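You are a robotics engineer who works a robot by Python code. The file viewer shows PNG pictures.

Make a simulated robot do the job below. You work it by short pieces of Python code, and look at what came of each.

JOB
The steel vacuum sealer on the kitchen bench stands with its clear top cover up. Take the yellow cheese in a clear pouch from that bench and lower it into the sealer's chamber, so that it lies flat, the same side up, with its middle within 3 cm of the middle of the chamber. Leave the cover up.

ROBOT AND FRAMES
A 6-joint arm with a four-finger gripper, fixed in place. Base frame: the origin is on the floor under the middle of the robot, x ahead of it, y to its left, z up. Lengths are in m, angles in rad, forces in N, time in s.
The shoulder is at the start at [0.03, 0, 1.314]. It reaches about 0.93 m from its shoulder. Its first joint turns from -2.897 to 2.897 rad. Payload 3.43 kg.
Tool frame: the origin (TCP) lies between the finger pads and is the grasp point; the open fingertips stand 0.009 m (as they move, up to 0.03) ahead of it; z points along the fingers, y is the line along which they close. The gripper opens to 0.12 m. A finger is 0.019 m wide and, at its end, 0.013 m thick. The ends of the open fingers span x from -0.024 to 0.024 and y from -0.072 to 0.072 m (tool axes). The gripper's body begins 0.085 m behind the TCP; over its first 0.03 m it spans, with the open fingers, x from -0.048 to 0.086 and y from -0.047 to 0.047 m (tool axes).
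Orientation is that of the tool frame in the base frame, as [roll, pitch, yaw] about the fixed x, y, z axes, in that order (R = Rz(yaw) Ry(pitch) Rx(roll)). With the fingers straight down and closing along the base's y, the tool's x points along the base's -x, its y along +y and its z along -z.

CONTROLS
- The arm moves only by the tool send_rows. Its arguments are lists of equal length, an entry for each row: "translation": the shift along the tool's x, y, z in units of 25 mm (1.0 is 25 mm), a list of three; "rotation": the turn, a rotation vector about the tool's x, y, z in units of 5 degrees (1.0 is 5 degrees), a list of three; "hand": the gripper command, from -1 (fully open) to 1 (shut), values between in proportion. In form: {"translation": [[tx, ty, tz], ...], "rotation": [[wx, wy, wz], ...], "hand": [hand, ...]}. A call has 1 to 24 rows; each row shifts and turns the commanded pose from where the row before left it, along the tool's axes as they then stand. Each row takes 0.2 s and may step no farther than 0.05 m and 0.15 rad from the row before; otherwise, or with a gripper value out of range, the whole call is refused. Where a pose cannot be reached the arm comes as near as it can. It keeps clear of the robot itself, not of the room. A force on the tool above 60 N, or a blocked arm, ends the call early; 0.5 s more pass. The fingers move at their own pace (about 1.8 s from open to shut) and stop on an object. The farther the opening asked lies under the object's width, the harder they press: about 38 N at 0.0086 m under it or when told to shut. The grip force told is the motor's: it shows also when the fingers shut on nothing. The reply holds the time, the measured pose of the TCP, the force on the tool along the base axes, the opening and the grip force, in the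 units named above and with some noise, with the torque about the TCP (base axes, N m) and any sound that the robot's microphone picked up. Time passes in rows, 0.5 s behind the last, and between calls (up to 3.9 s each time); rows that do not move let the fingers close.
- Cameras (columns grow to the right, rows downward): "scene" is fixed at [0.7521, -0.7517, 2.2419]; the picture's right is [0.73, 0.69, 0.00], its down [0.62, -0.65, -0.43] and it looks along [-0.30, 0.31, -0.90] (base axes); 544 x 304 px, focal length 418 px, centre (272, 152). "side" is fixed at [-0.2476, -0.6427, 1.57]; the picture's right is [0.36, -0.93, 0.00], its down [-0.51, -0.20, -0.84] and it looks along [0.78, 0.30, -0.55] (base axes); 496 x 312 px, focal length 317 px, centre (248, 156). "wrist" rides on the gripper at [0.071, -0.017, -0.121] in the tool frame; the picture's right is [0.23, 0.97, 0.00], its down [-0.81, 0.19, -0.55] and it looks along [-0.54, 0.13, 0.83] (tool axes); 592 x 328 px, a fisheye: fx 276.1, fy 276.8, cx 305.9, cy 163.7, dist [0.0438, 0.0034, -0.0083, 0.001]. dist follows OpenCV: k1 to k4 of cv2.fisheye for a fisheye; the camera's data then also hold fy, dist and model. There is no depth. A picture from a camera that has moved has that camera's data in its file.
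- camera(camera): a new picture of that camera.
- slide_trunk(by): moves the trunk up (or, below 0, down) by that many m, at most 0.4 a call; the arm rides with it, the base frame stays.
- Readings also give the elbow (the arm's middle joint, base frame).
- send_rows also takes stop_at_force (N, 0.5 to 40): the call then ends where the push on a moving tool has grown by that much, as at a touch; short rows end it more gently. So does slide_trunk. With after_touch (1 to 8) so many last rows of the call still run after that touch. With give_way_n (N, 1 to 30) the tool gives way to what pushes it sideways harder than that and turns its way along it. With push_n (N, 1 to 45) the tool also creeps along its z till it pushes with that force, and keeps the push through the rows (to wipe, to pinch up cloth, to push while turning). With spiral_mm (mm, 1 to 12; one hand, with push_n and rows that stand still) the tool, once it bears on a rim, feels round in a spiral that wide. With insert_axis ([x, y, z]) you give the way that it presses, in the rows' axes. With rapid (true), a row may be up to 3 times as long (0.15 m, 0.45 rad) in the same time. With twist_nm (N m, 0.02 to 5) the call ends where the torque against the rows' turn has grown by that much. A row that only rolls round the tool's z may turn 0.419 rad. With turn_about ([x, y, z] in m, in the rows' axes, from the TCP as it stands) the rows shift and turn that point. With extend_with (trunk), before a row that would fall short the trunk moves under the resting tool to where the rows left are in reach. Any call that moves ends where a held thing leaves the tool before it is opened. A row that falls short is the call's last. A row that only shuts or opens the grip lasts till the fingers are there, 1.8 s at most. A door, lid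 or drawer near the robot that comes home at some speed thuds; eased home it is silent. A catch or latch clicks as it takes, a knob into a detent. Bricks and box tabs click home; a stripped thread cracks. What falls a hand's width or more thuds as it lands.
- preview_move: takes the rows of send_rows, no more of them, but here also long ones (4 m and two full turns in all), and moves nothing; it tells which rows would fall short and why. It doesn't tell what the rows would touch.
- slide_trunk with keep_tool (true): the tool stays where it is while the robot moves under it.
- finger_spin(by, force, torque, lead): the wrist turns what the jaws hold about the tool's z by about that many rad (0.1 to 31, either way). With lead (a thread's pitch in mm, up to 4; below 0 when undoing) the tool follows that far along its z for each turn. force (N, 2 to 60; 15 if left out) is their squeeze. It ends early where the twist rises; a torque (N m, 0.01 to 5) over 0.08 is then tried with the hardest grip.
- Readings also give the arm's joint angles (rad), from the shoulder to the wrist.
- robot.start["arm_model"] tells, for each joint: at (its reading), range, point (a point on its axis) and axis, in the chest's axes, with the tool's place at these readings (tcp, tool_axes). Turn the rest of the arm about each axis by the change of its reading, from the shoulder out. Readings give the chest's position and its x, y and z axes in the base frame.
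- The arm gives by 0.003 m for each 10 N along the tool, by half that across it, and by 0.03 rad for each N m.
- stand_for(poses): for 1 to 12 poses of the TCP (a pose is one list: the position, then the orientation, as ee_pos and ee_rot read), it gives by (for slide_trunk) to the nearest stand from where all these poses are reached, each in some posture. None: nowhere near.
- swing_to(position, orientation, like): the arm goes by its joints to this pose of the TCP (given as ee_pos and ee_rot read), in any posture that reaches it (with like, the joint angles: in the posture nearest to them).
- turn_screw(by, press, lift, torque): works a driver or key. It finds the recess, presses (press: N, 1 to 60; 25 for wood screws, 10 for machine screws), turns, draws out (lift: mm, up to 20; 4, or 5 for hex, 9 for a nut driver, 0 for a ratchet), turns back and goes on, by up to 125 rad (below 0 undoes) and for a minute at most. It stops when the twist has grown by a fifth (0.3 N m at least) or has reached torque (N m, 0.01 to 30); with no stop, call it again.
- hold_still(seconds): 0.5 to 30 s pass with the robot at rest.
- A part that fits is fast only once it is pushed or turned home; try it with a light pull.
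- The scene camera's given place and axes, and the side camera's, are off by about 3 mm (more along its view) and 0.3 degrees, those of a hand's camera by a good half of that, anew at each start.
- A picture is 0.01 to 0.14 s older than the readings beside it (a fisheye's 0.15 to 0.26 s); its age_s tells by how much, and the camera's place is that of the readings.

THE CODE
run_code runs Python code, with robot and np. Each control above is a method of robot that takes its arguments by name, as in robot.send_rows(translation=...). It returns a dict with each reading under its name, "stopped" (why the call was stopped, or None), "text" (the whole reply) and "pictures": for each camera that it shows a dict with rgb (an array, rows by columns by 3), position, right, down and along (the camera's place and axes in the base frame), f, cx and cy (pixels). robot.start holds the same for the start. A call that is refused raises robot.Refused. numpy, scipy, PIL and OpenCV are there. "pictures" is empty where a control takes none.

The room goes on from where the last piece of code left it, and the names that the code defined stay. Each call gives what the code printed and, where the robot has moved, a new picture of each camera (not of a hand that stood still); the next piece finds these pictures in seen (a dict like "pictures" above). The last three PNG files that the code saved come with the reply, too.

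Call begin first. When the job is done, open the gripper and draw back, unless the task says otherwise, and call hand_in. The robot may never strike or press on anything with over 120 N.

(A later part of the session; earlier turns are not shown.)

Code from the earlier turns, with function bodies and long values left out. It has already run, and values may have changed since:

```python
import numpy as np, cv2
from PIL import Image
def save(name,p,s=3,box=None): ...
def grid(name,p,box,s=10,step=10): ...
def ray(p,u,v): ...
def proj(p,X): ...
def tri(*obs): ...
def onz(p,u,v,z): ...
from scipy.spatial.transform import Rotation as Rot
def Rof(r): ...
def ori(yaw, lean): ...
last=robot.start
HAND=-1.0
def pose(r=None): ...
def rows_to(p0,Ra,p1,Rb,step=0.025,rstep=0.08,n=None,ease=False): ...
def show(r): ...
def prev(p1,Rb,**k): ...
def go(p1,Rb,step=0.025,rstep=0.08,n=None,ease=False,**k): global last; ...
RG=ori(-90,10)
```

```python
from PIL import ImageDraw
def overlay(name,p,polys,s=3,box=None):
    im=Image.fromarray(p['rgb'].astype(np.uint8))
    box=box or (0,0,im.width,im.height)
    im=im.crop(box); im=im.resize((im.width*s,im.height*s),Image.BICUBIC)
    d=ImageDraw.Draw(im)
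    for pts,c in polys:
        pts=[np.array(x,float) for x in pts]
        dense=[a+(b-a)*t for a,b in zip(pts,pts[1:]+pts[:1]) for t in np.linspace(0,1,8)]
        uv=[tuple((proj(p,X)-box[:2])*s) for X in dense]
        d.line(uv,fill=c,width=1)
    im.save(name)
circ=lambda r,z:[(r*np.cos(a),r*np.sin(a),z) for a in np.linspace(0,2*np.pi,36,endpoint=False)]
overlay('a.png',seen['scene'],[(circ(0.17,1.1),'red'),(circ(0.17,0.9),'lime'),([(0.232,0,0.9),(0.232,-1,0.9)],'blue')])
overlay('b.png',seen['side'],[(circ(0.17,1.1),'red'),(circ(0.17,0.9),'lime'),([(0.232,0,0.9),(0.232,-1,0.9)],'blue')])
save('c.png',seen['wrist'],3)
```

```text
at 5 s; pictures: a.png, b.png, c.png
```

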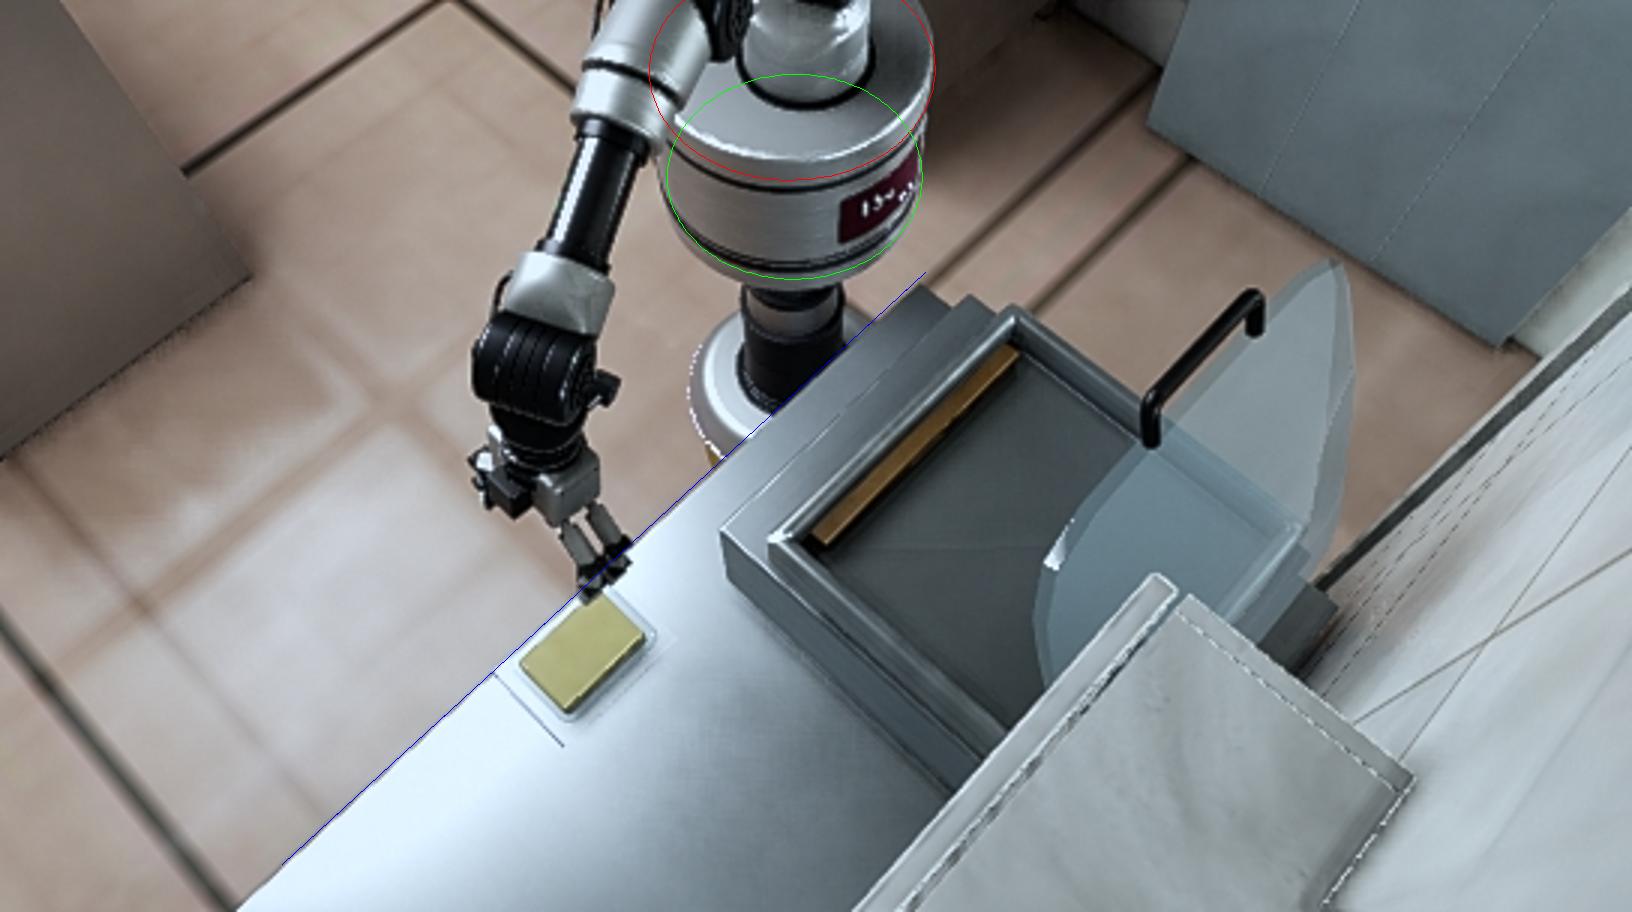

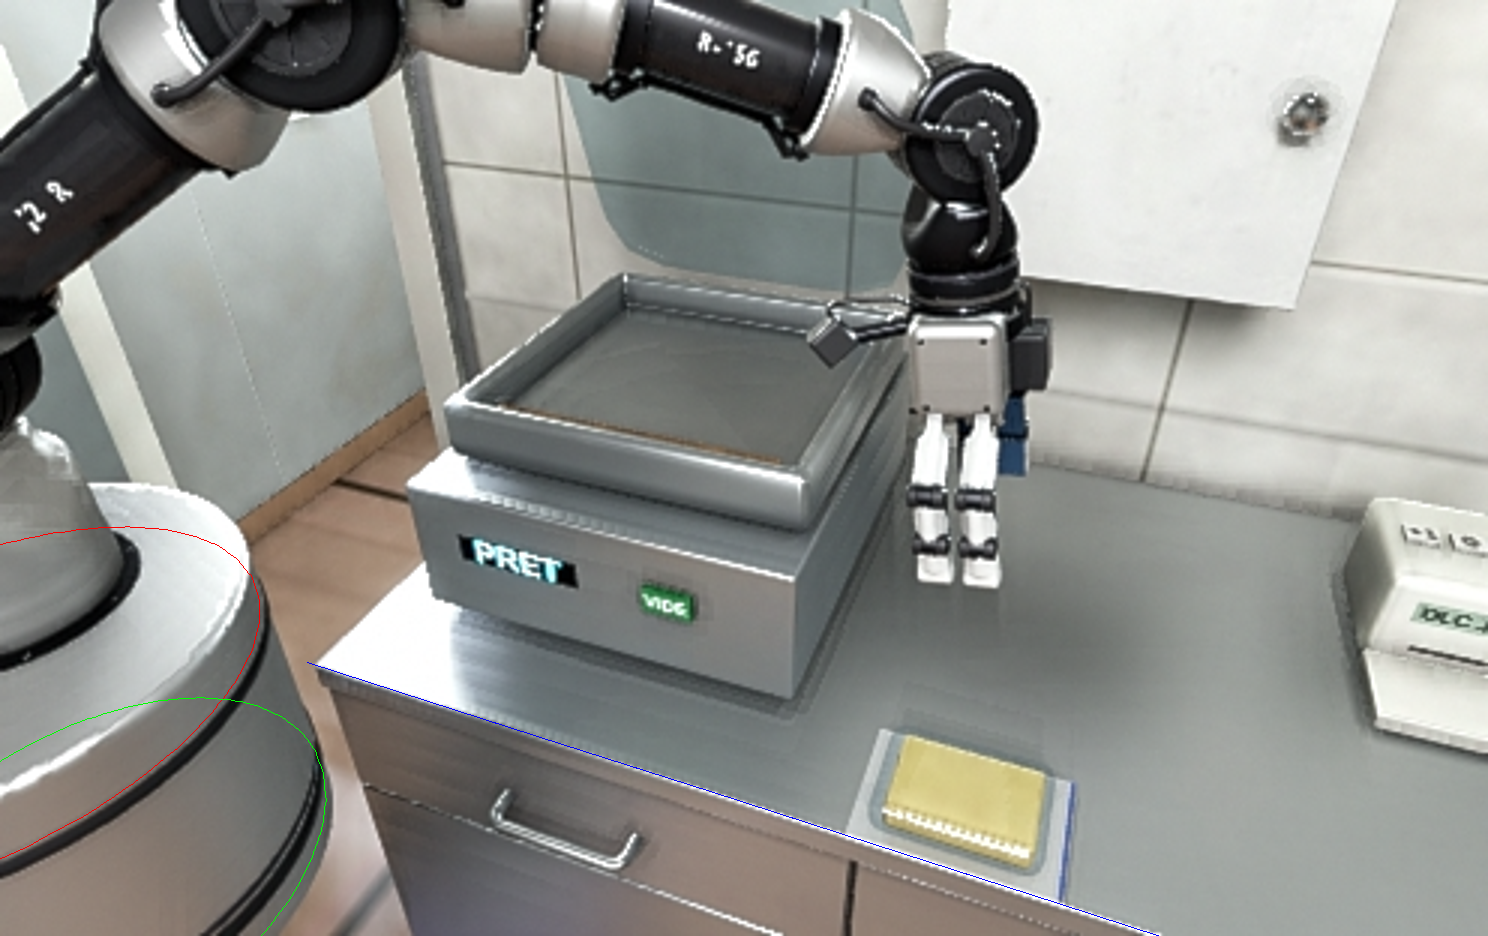

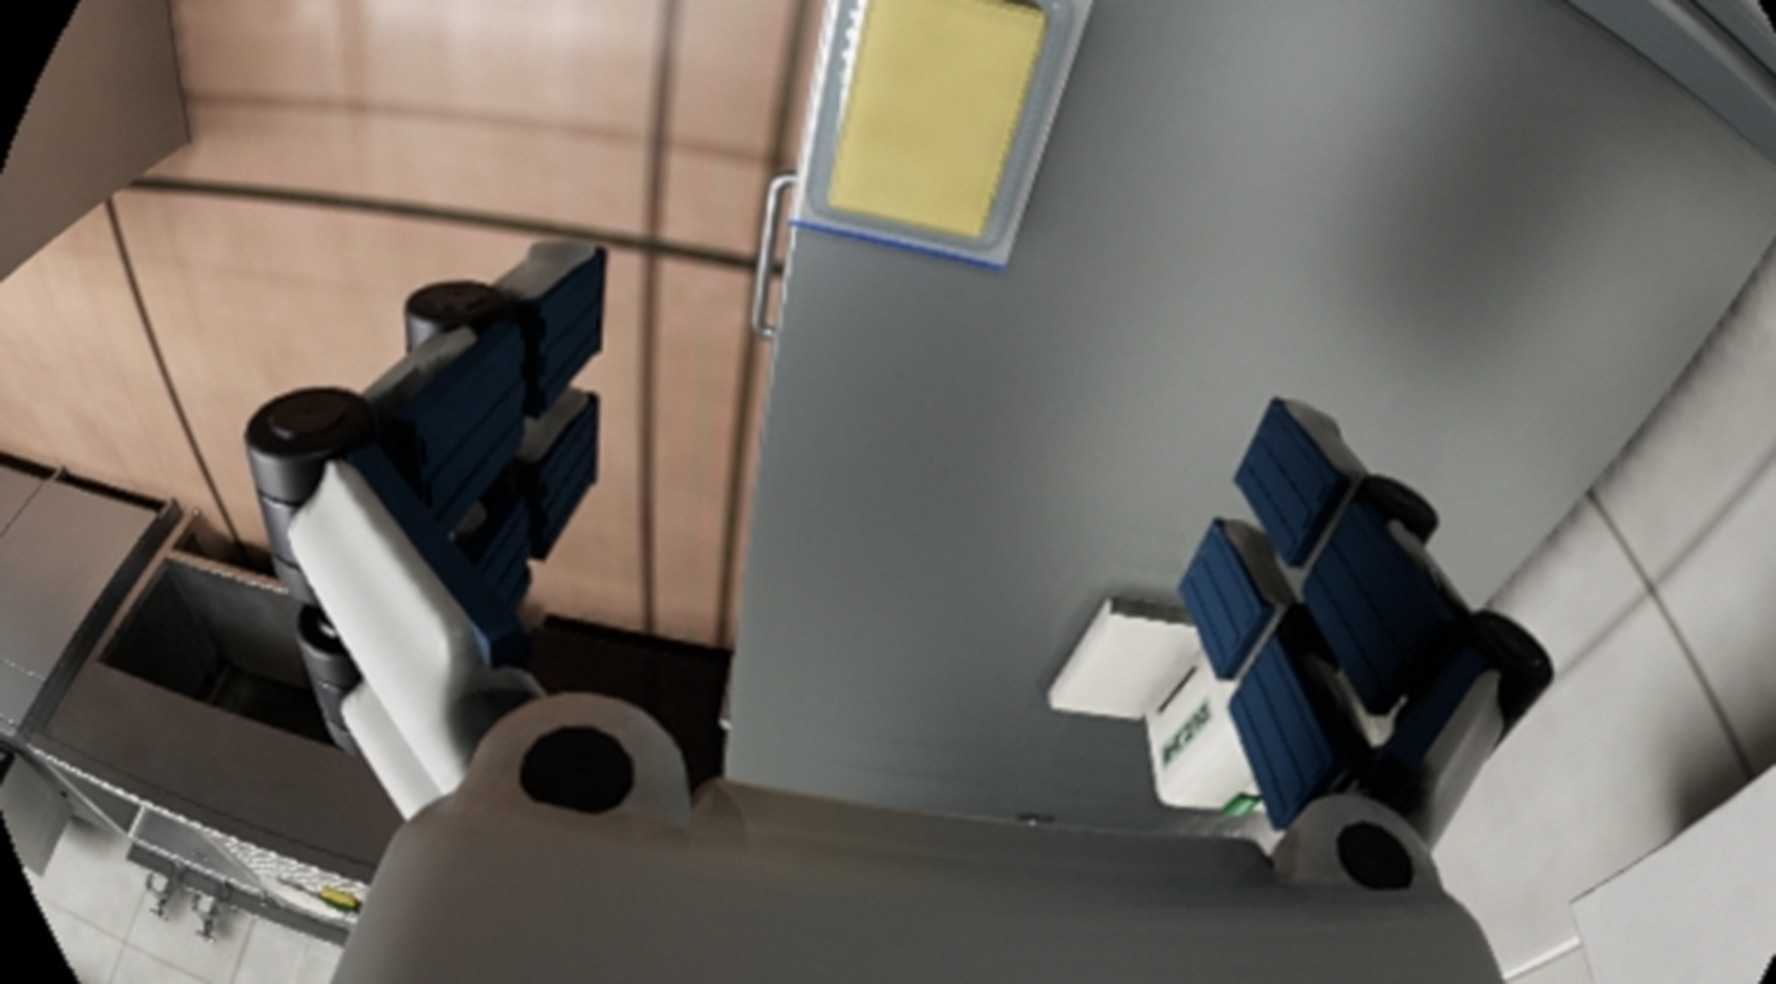

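```python
W1=seen['wrist']
last=robot.slide_trunk(by=-0.12); show(last)
robot.hold_still(seconds=0.5)
W2=robot.camera(camera='wrist')['pictures']['wrist']
go([0.29,-0.625,0.99],RG,step=0.015)
last=robot.hold_still(seconds=0.6); show(last)
W3=robot.camera(camera='wrist')['pictures']['wrist']
grid('a.png',W2,(220,0,430,180),6)
grid('b.png',W3,(180,0,460,230),5)
```

```text
None | pos [ 0.2893 -0.5995  1.0826] rot [3.138 0.176 1.568] F [-0.1, -0.3, 0.0] M [-0.03, -0.01, 0.01] gap 0.1192 gf 0.0 q [1.136, 0.862, 0.0, 1.035, -0.082, 1.084, 0.468] trunk [-0.105, 0.335]
None | pos [ 0.2892 -0.6263  0.9887] rot [-3.139  0.169  1.572] F [0.8, 0.6, -0.3] M [-0.02, 0.03, -0.02] gap 0.1192 gf 0.0 q [1.152, 1.059, 0.0, 0.937, -0.087, 0.993, 0.463] trunk [-0.105, 0.335]
None | pos [ 0.2893 -0.626   0.9889] rot [-3.138  0.171  1.571] F [0.5, 0.7, -1.2] M [0.01, -0.02, 0.02] gap 0.1192 gf 0.0 q [1.15, 1.059, 0.0, 0.937, -0.087, 0.991, 0.463] trunk [-0.105, 0.335]
at 10 s; pictures: scene, wrist, side, a.png, b.png
```

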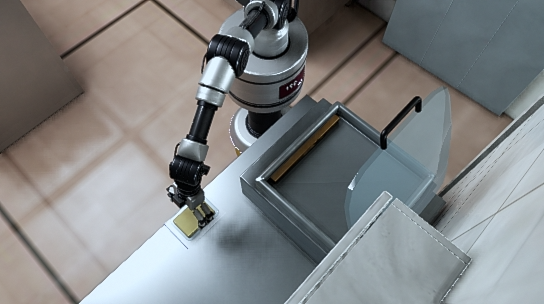

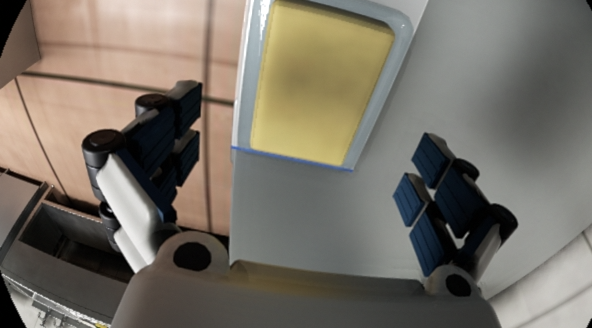

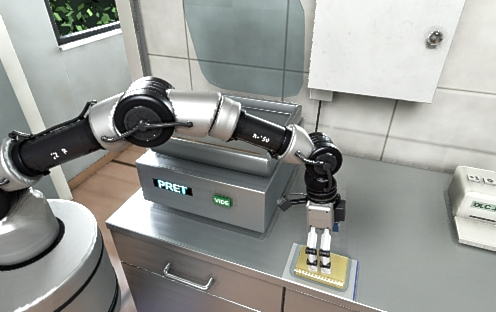

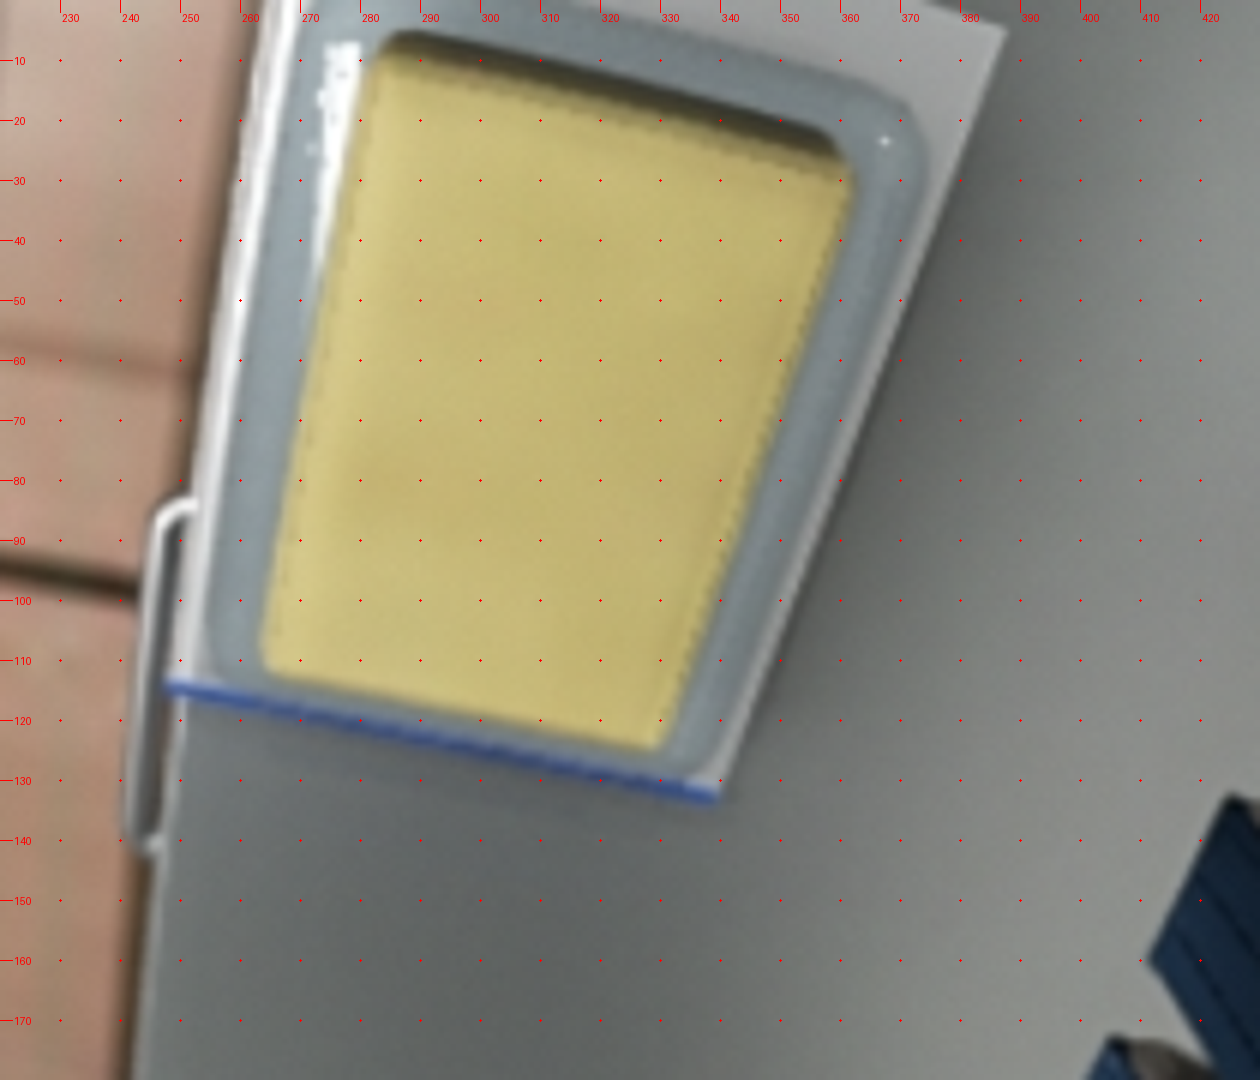

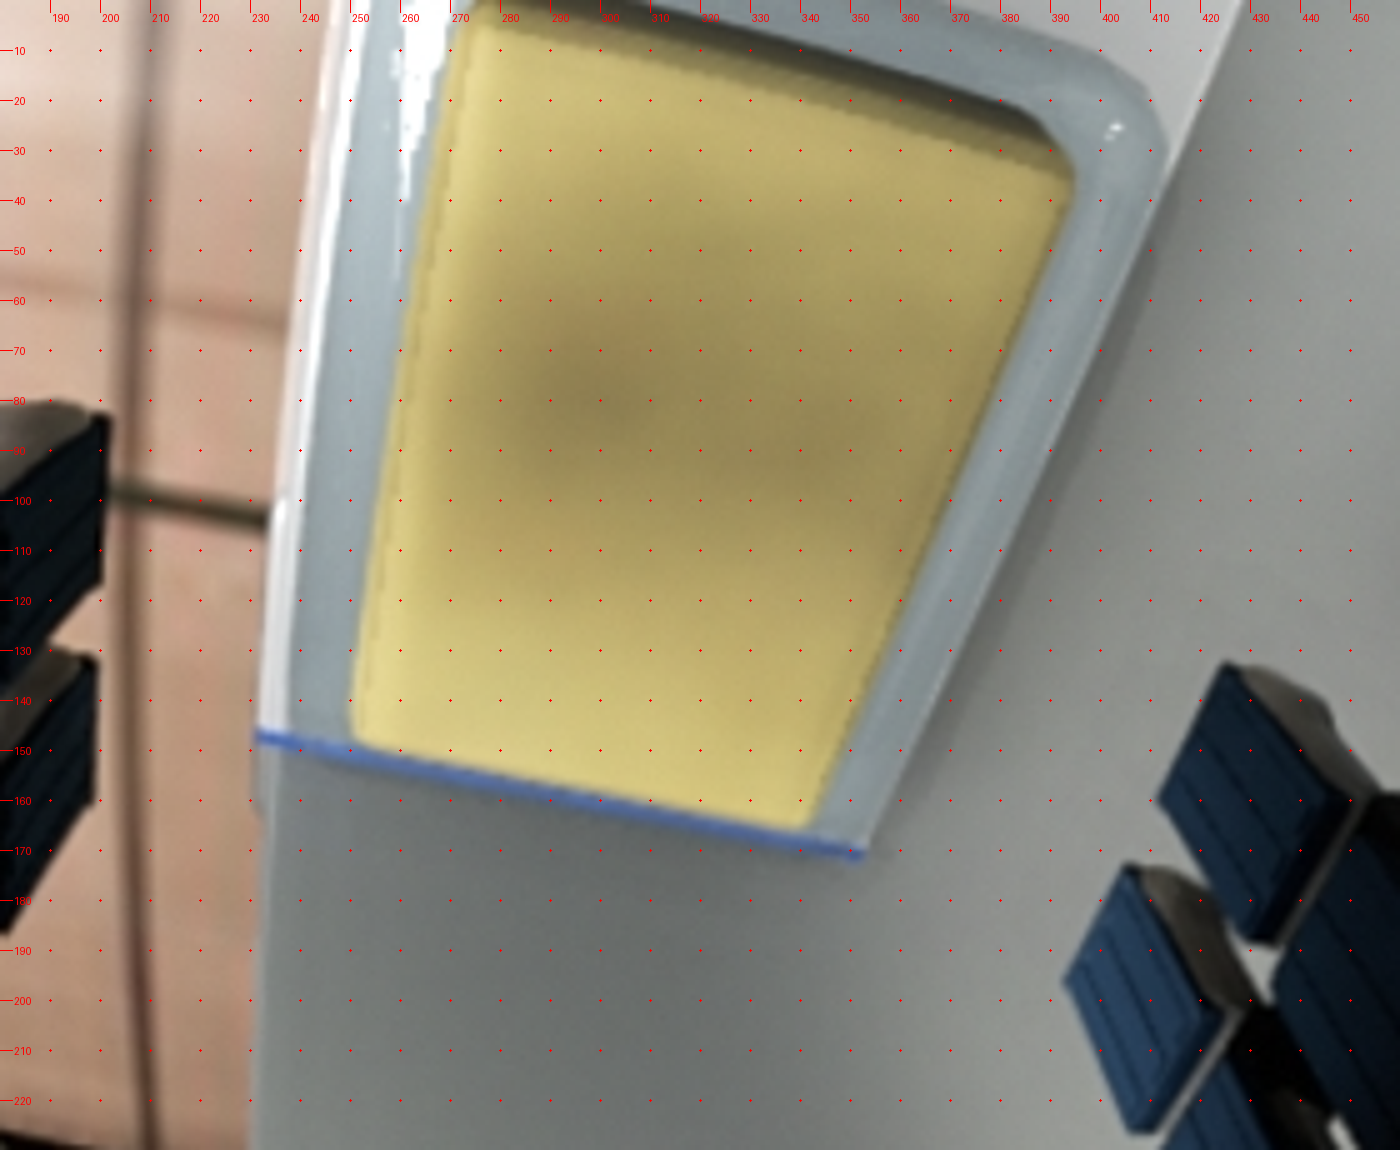

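```python
print('blue front',tri((W1,263.5,74),(W2,247.5,114.3),(W3,231,147)))
print('blue back',tri((W1,335,89),(W2,340,133),(W3,353,171)))
print('ch front far',tri((W1,275.5,69.5),(W2,262.7,112),(W3,250,148.5)))
print('ch back far',tri((W1,327,79.5),(W2,330,125.3),(W3,341.5,166)))
print('ch back near',tri((W2,363.5,27.5),(W3,396,35)))
for z in (0.9,0.903): print('flange',z,onz(W2,388,5,z),onz(W2,340,133,z),onz(W2,247.5,114.3,z))
for z in (0.92,0.925,0.93):
    print(z,'cheese',onz(W3,260,70,z),onz(W3,381,70,z),'far',onz(W3,300,157.5,z),'near',onz(W3,330,15,z))
    print(z,'bulge',onz(W3,245,70,z),onz(W3,398,70,z),onz(W3,238,140,z),onz(W3,357,160,z))
```

```text
blue front (array([ 0.2325, -0.7105,  0.902 ]), [0.0005, 0.0016, 0.0013])
blue back (array([ 0.3525, -0.71  ,  0.9019]), [0.001, 0.0018, 0.0008])
ch front far (array([ 0.2524, -0.6889,  0.9226]), [0.0011, 0.0018, 0.0007])
ch back far (array([ 0.3314, -0.6858,  0.9253]), [0.0008, 0.0017, 0.0009])
ch back near (array([ 0.3367, -0.5724,  0.9065]), [0.0014, 0.0014])
flange 0.9 [ 0.3541 -0.542   0.9   ] [ 0.3545 -0.7102  0.9   ] [ 0.2337 -0.711   0.9   ]
flange 0.903 [ 0.3533 -0.5416  0.903 ] [ 0.3537 -0.7081  0.903 ] [ 0.2341 -0.7088  0.903 ]
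0.92 cheese [ 0.251  -0.6188  0.92  ] [ 0.3317 -0.5976  0.92  ] far [ 0.2951 -0.6909  0.92  ] near [ 0.2879 -0.5707  0.92  ]
0.92 bulge [ 0.2405 -0.6209  0.92  ] [ 0.3433 -0.5939  0.92  ] [ 0.2406 -0.6853  0.92  ] [ 0.3434 -0.6808  0.92  ]
0.925 cheese [ 0.2516 -0.6164  0.925 ] [ 0.33   -0.5958  0.925 ] far [ 0.2944 -0.6865  0.925 ] near [ 0.2874 -0.5697  0.925 ]
0.925 bulge [ 0.2414 -0.6185  0.925 ] [ 0.3412 -0.5923  0.925 ] [ 0.2414 -0.681   0.925 ] [ 0.3414 -0.6767  0.925 ]
0.93 cheese [ 0.2522 -0.614   0.93  ] [ 0.3283 -0.594   0.93  ] far [ 0.2938 -0.6821  0.93  ] near [ 0.2869 -0.5687  0.93  ]
0.93 bulge [ 0.2423 -0.616   0.93  ] [ 0.3392 -0.5906  0.93  ] [ 0.2423 -0.6767  0.93  ] [ 0.3393 -0.6725  0.93  ]
at 10 s; pictures: none, as the robot has not moved
```

```python
def hand(h,n=3):
    global HAND,last
    HAND=h
    last=robot.send_rows(translation=[[0,0,0]]*n,rotation=[[0,0,0]]*n,hand=[h]*n); show(last); return last
g2h=lambda g:1-2*g/0.12
ims=[]
for g in (0.10,0.08):
    hand(g2h(g),4)
    w=robot.camera(camera='wrist')['pictures']['wrist']; ims.append((w,last))
hand(-1,4)
grid('a.png',ims[0][0],(170,60,460,220),5)
grid('b.png',ims[1][0],(170,60,460,220),5)
for l in (4,6,8):
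    prev([0.2915,-0.627,0.925],ori(-90,l),step=0.01)
```

```text
None | pos [ 0.2893 -0.6261  0.9889] rot [-3.138  0.171  1.571] F [0.6, 0.0, -0.4] M [-0.02, 0.0, 0.02] gap 0.0997 gf 0.2 q [1.15, 1.059, 0.0, 0.937, -0.087, 0.991, 0.463] trunk [-0.105, 0.335]
None | pos [ 0.2893 -0.6261  0.9889] rot [-3.138  0.171  1.571] F [-0.4, -0.2, -0.5] M [0.0, 0.0, -0.04] gap 0.0796 gf 0.0 q [1.15, 1.059, 0.0, 0.937, -0.087, 0.991, 0.463] trunk [-0.105, 0.335]
None | pos [ 0.2893 -0.6261  0.9889] rot [-3.138  0.171  1.571] F [0.0, 0.5, -0.4] M [0.01, -0.02, 0.0] gap 0.1196 gf 0.1 q [1.15, 1.059, 0.0, 0.937, -0.087, 0.991, 0.463] trunk [-0.105, 0.335]
7 every row is in reach
7 every row is in reach
7 every row is in reach
at 15 s; pictures: scene, wrist, side, a.png, b.png
```

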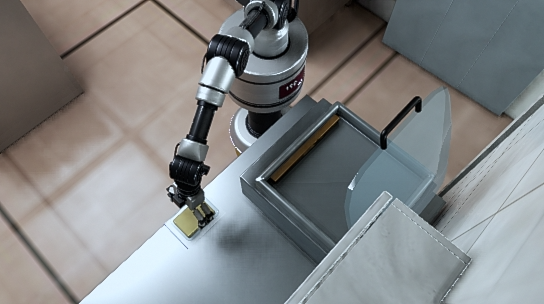

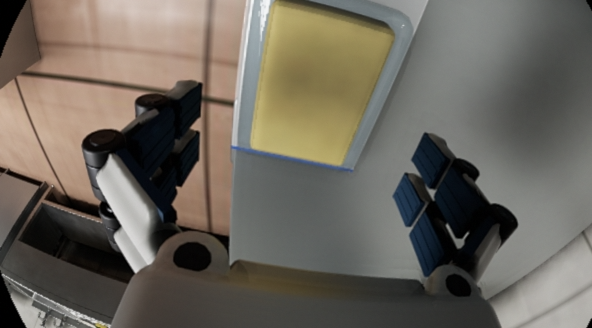

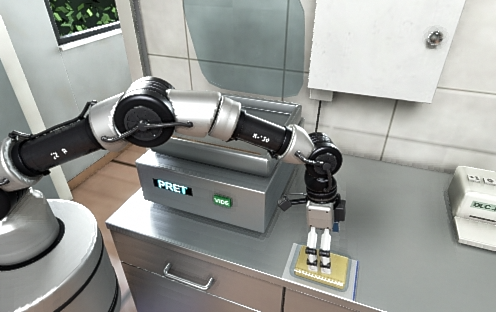

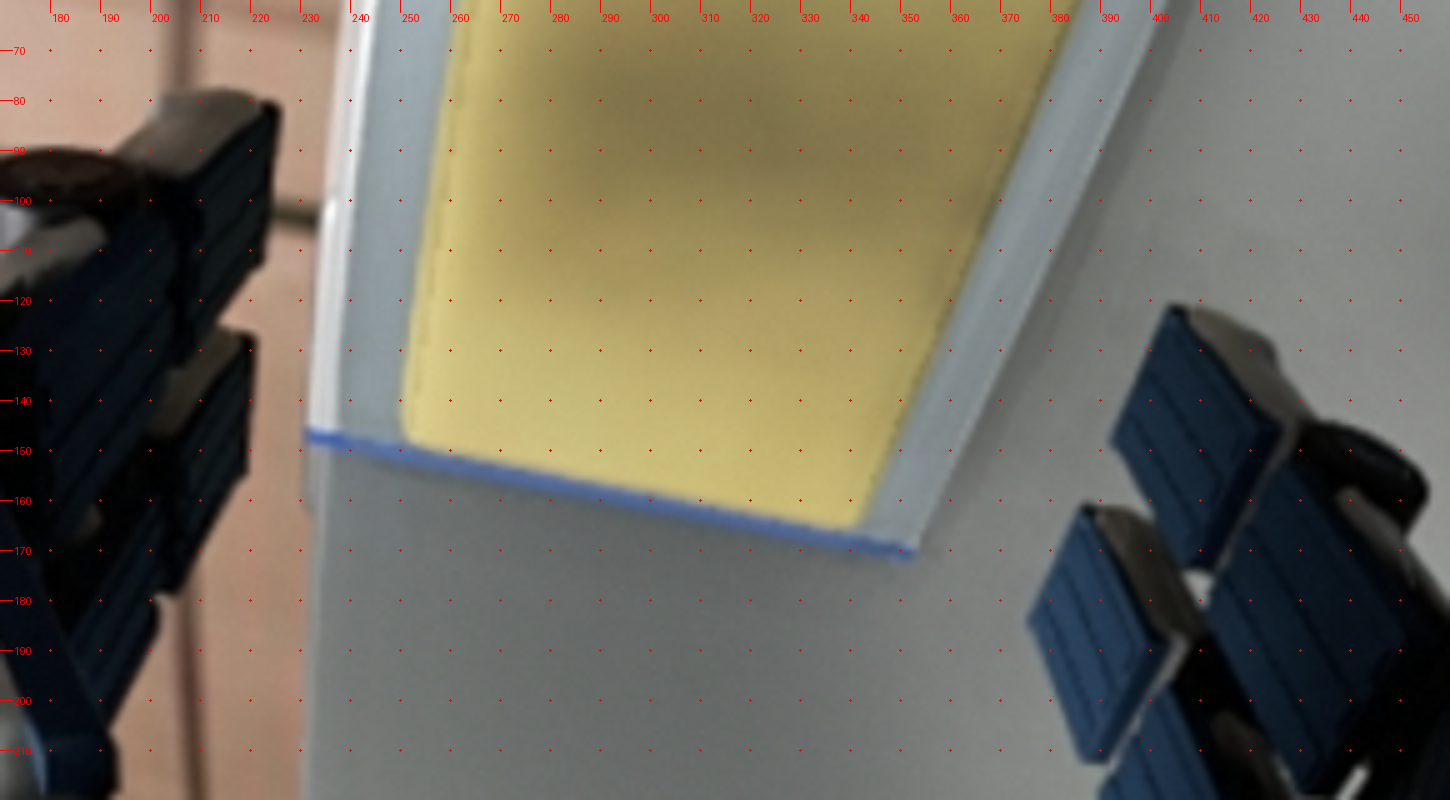

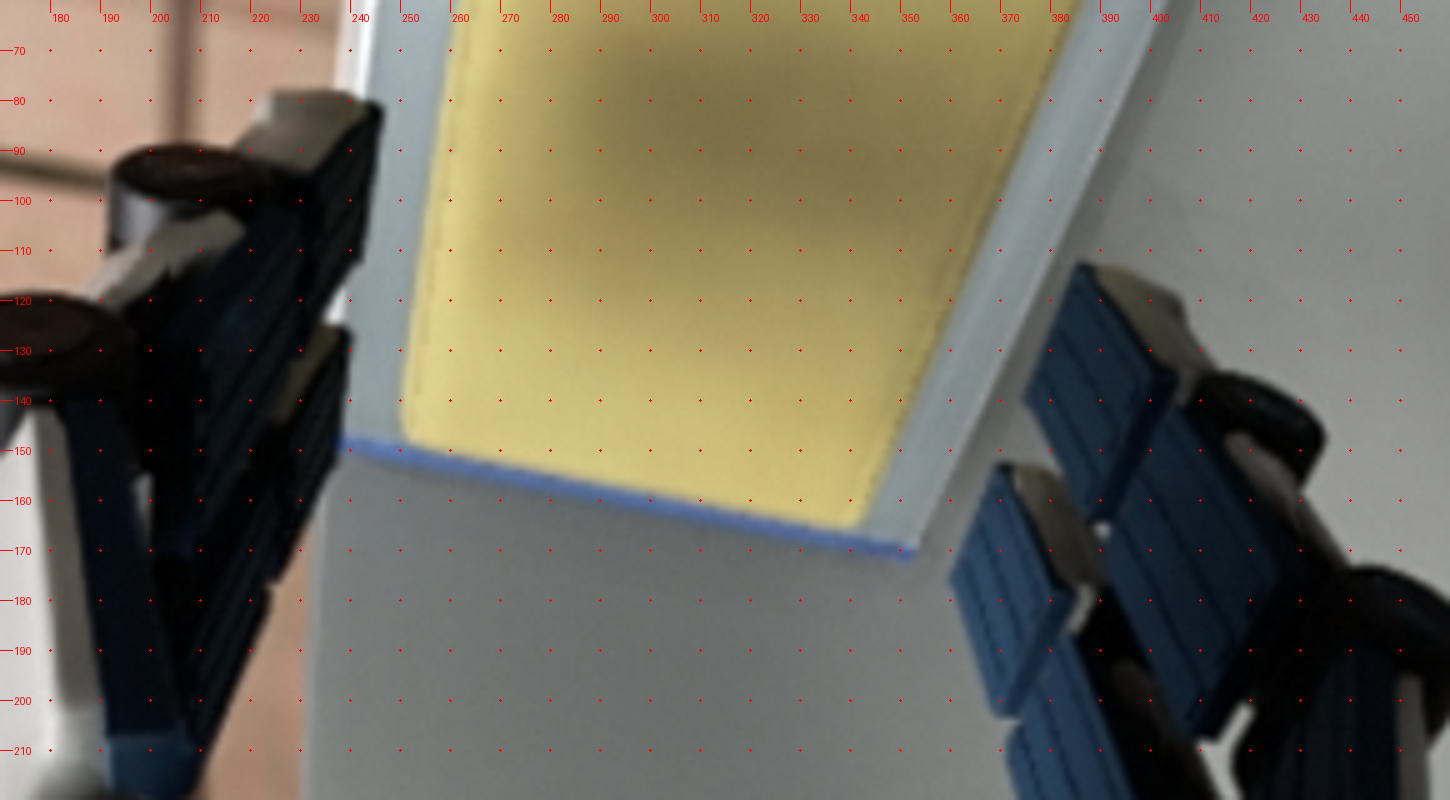

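```python
p,R=pose()
def tip(w,u,v,xt):
    o,d=ray(w,u,v); o=R.inv().apply(o-p); d=R.inv().apply(d)
    return (o+d*(xt-o[0])/d[0]).round(4)
def tipy(w,u,v,yt):
    o,d=ray(w,u,v); o=R.inv().apply(o-p); d=R.inv().apply(d)
    return (o+d*(yt-o[1])/d[1]).round(4)
for w,g,a,b,c in [(W3,.1192,(424.5,132.5),(392.5,196),(202,83)),(ims[0][0],.0997,(403.5,121),(375.3,184.5),(226,81)),(ims[1][0],.0796,(385.5,112.5),(359.5,175.5),(246.5,81.5))]:
    print(g,tip(w,*a,0.024),tip(w,*b,-0.024),tip(w,*c,0.024),'|',tipy(w,*a,g/2),tipy(w,*b,g/2),tipy(w,*c,-g/2))
```

```text
0.1192 [0.024  0.0605 0.007 ] [-0.024   0.0617  0.0095] [ 0.024  -0.0597  0.0071] | [0.0245 0.0596 0.0056] [-0.0215  0.0596  0.0061] [ 0.0241 -0.0596  0.0068]
0.0997 [0.024  0.0502 0.0161] [-0.024   0.0515  0.0188] [ 0.024  -0.0495  0.0162] | [0.0242 0.0499 0.0155] [-0.0218  0.0499  0.0155] [ 0.0235 -0.0498  0.0177]
0.0796 [0.024  0.0405 0.0223] [-0.024   0.0414  0.0257] [ 0.024  -0.0394  0.0215] | [0.0245 0.0398 0.0207] [-0.0214  0.0398  0.0217] [ 0.0232 -0.0398  0.0239]
at 15 s; pictures: none, as the robot has not moved
```

```python
RG=ori(-90,5)
go([0.292,-0.627,0.965],RG,step=0.008,rstep=0.03)
last=robot.hold_still(seconds=0.5); show(last)
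go([0.292,-0.627,0.926],RG,step=0.004,stop_at_force=4)
last=robot.hold_still(seconds=0.6); show(last)
save('a.png',robot.camera(camera='wrist')['pictures']['wrist'],3)
grid('b.png',robot.camera(camera='side')['pictures']['side'],(260,190,380,312),9)
```

```text
None | pos [ 0.2924 -0.6269  0.9658] rot [-3.14   0.089  1.573] F [-1.3, 0.2, -1.1] M [0.0, -0.01, 0.0] gap 0.1196 gf 0.0 q [1.162, 1.178, 0.0, 0.761, -0.038, 1.122, 0.424] trunk [-0.105, 0.335]
None | pos [ 0.2923 -0.6267  0.9653] rot [-3.14   0.089  1.573] F [0.0, -0.3, 0.4] M [0.03, -0.01, 0.01] gap 0.1196 gf 0.2 q [1.162, 1.178, 0.0, 0.761, -0.038, 1.122, 0.422] trunk [-0.105, 0.335]
None | pos [ 0.2918 -0.6278  0.9253] rot [-3.14   0.089  1.573] F [0.0, -0.6, 0.0] M [0.0, -0.02, 0.01] gap 0.1196 gf 0.0 q [1.162, 1.244, 0.0, 0.749, -0.04, 1.068, 0.424] trunk [-0.105, 0.335]
None | pos [ 0.2917 -0.6277  0.9256] rot [-3.14   0.089  1.573] F [0.9, -0.5, -0.5] M [-0.04, 0.03, -0.03] gap 0.1196 gf 0.1 q [1.162, 1.243, 0.0, 0.75, -0.04, 1.066, 0.424] trunk [-0.105, 0.335]
at 20 s; pictures: scene, wrist, side, a.png, b.png
```

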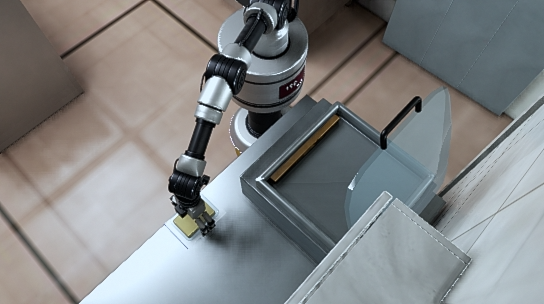

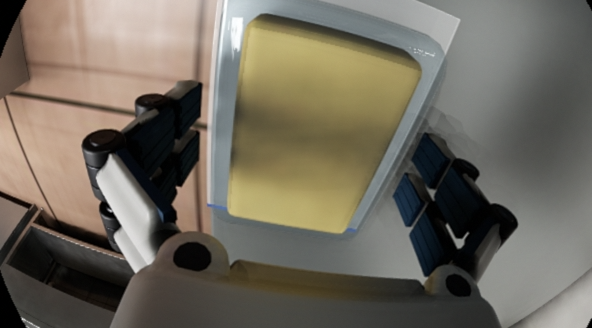

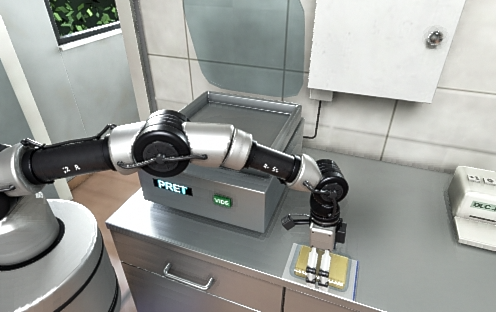

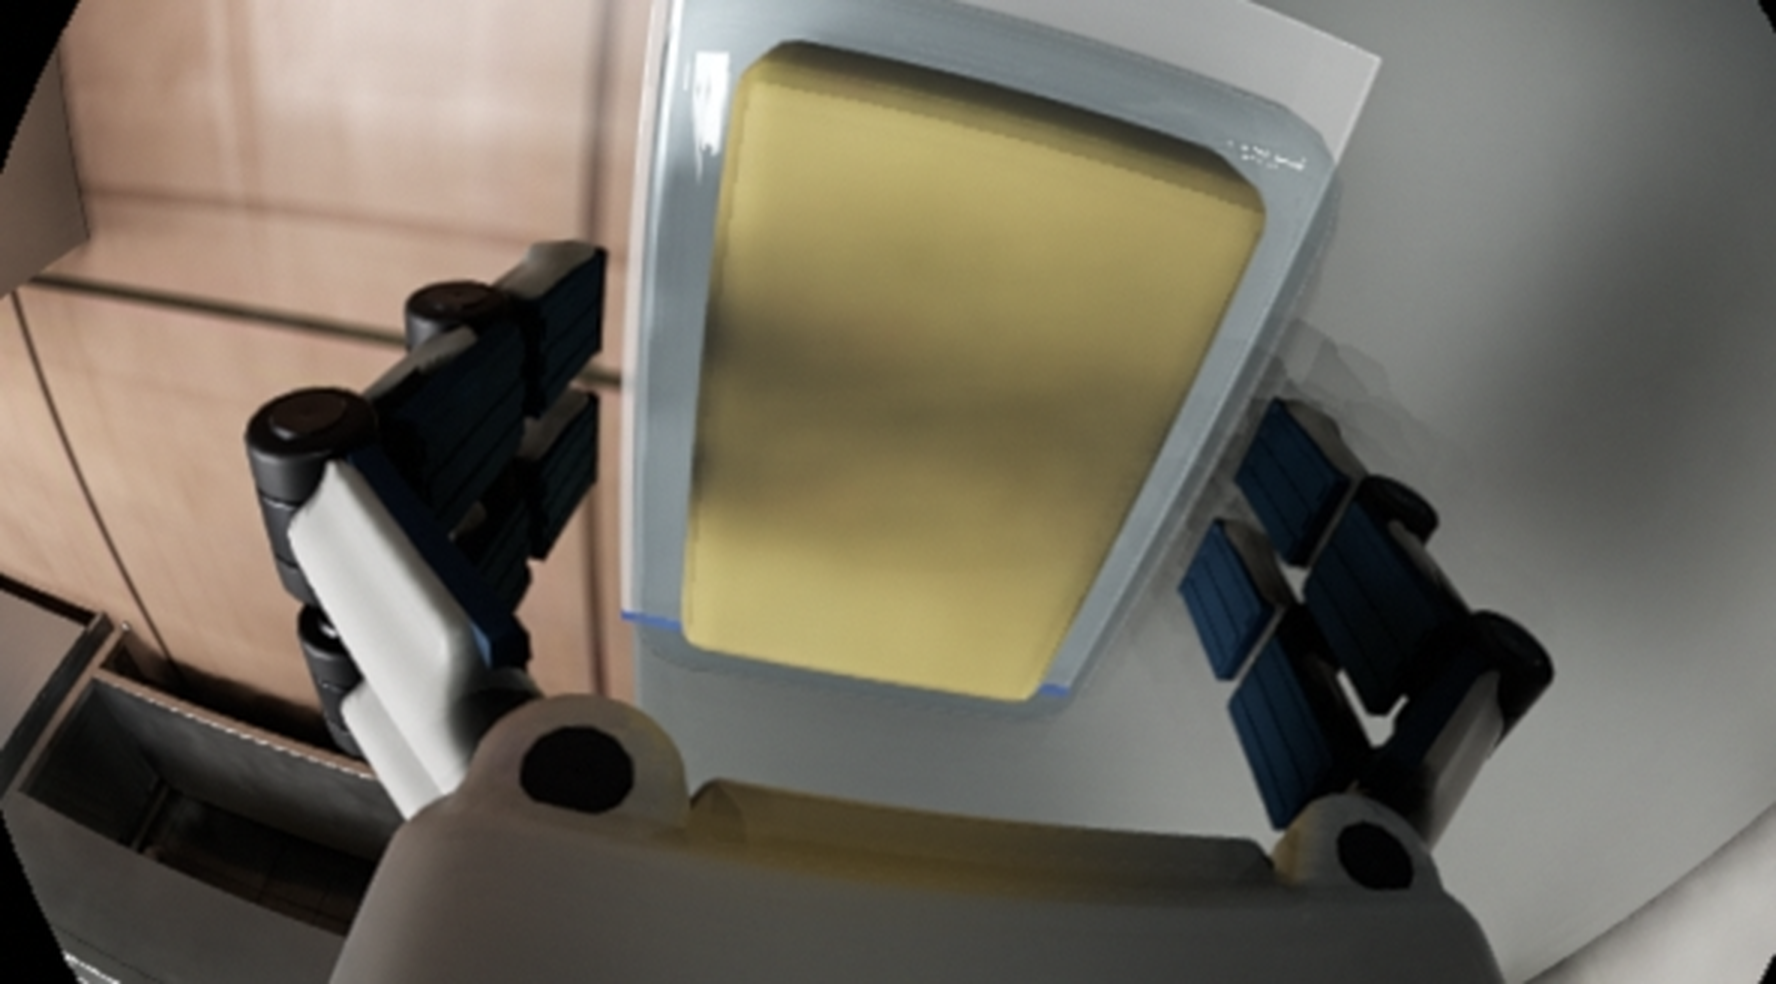

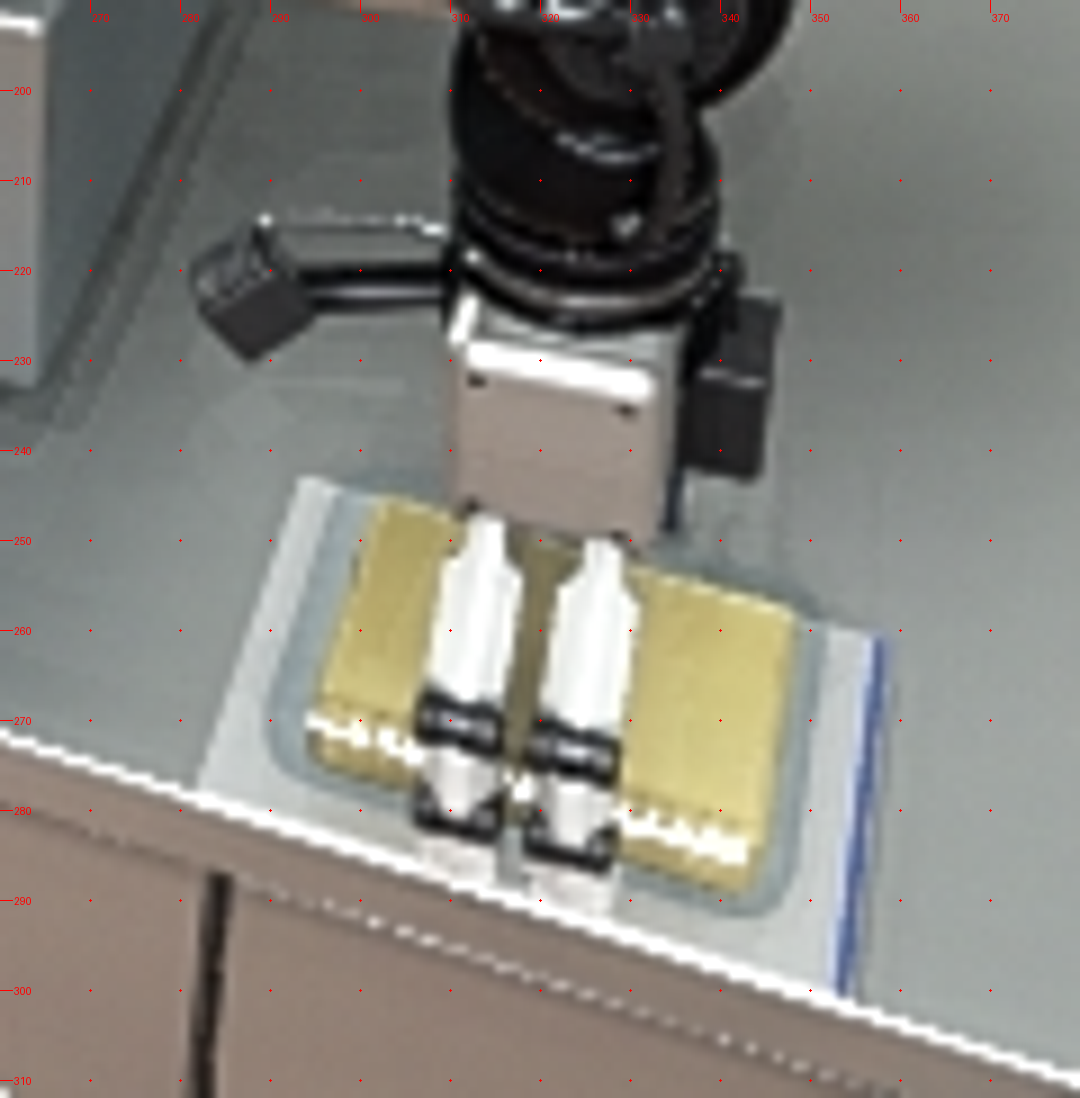

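```python
for g in (0.106,0.101,0.097,0.093):
    r=hand(g2h(g),3)
    if r['gripper_force']>12 or abs(r['ft_force'][2])>4: break
print(r['text'])
save('a.png',robot.camera(camera='wrist')['pictures']['wrist'],3)
```

```text
None | pos [ 0.2917 -0.6277  0.9256] rot [-3.14   0.089  1.573] F [-0.2, -0.5, 0.4] M [0.01, 0.03, 0.03] gap 0.1057 gf 0.1 q [1.162, 1.243, 0.0, 0.75, -0.04, 1.066, 0.424] trunk [-0.105, 0.335]
None | pos [ 0.2917 -0.6277  0.9256] rot [-3.14   0.089  1.573] F [0.3, -0.2, -0.2] M [-0.01, 0.02, -0.01] gap 0.1007 gf 0.1 q [1.162, 1.243, 0.0, 0.75, -0.04, 1.066, 0.424] trunk [-0.105, 0.335]
None | pos [ 0.2917 -0.6277  0.9256] rot [-3.14   0.089  1.573] F [0.3, -0.1, 0.2] M [0.0, -0.01, 0.01] gap 0.0968 gf 0.1 q [1.162, 1.243, 0.0, 0.75, -0.04, 1.066, 0.424] trunk [-0.105, 0.335]
None | pos [ 0.2917 -0.6277  0.9256] rot [-3.14   0.089  1.573] F [-0.5, 0.1, 0.1] M [0.02, 0.01, -0.02] gap 0.0931 gf 0.0 q [1.162, 1.243, 0.0, 0.75, -0.04, 1.066, 0.424] trunk [-0.105, 0.335]
clock: 23.4
ee_pos: [0.2917, -0.6277, 0.9256]
ee_rot: [-3.14, 0.089, 1.573]
ft_force: [-0.5, 0.1, 0.1]
mean force: [0.15, -0.36, -0.07]
moment: [0.02, 0.01, -0.02]
finger_gap: 0.0931
gripper_force: 0.0
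joint angles: [1.162, 1.243, 0.0, 0.75, -0.04, 1.066, 0.424]
elbow: [0.1668, -0.3183, 1.2763]
joints allow a turn about the tool's z of: [2.443, -3.316]
trunk travel left (down, up): [-0.105, 0.335]
chest position: [0.0014, -0.0005, 1.1943]
chest axes: [[1.0, 0.0, 0.0], [0.0, 1.0, 0.0], [0.0, 0.0, 1.0]]
at 23 s; pictures: scene, wrist, side, a.png
```

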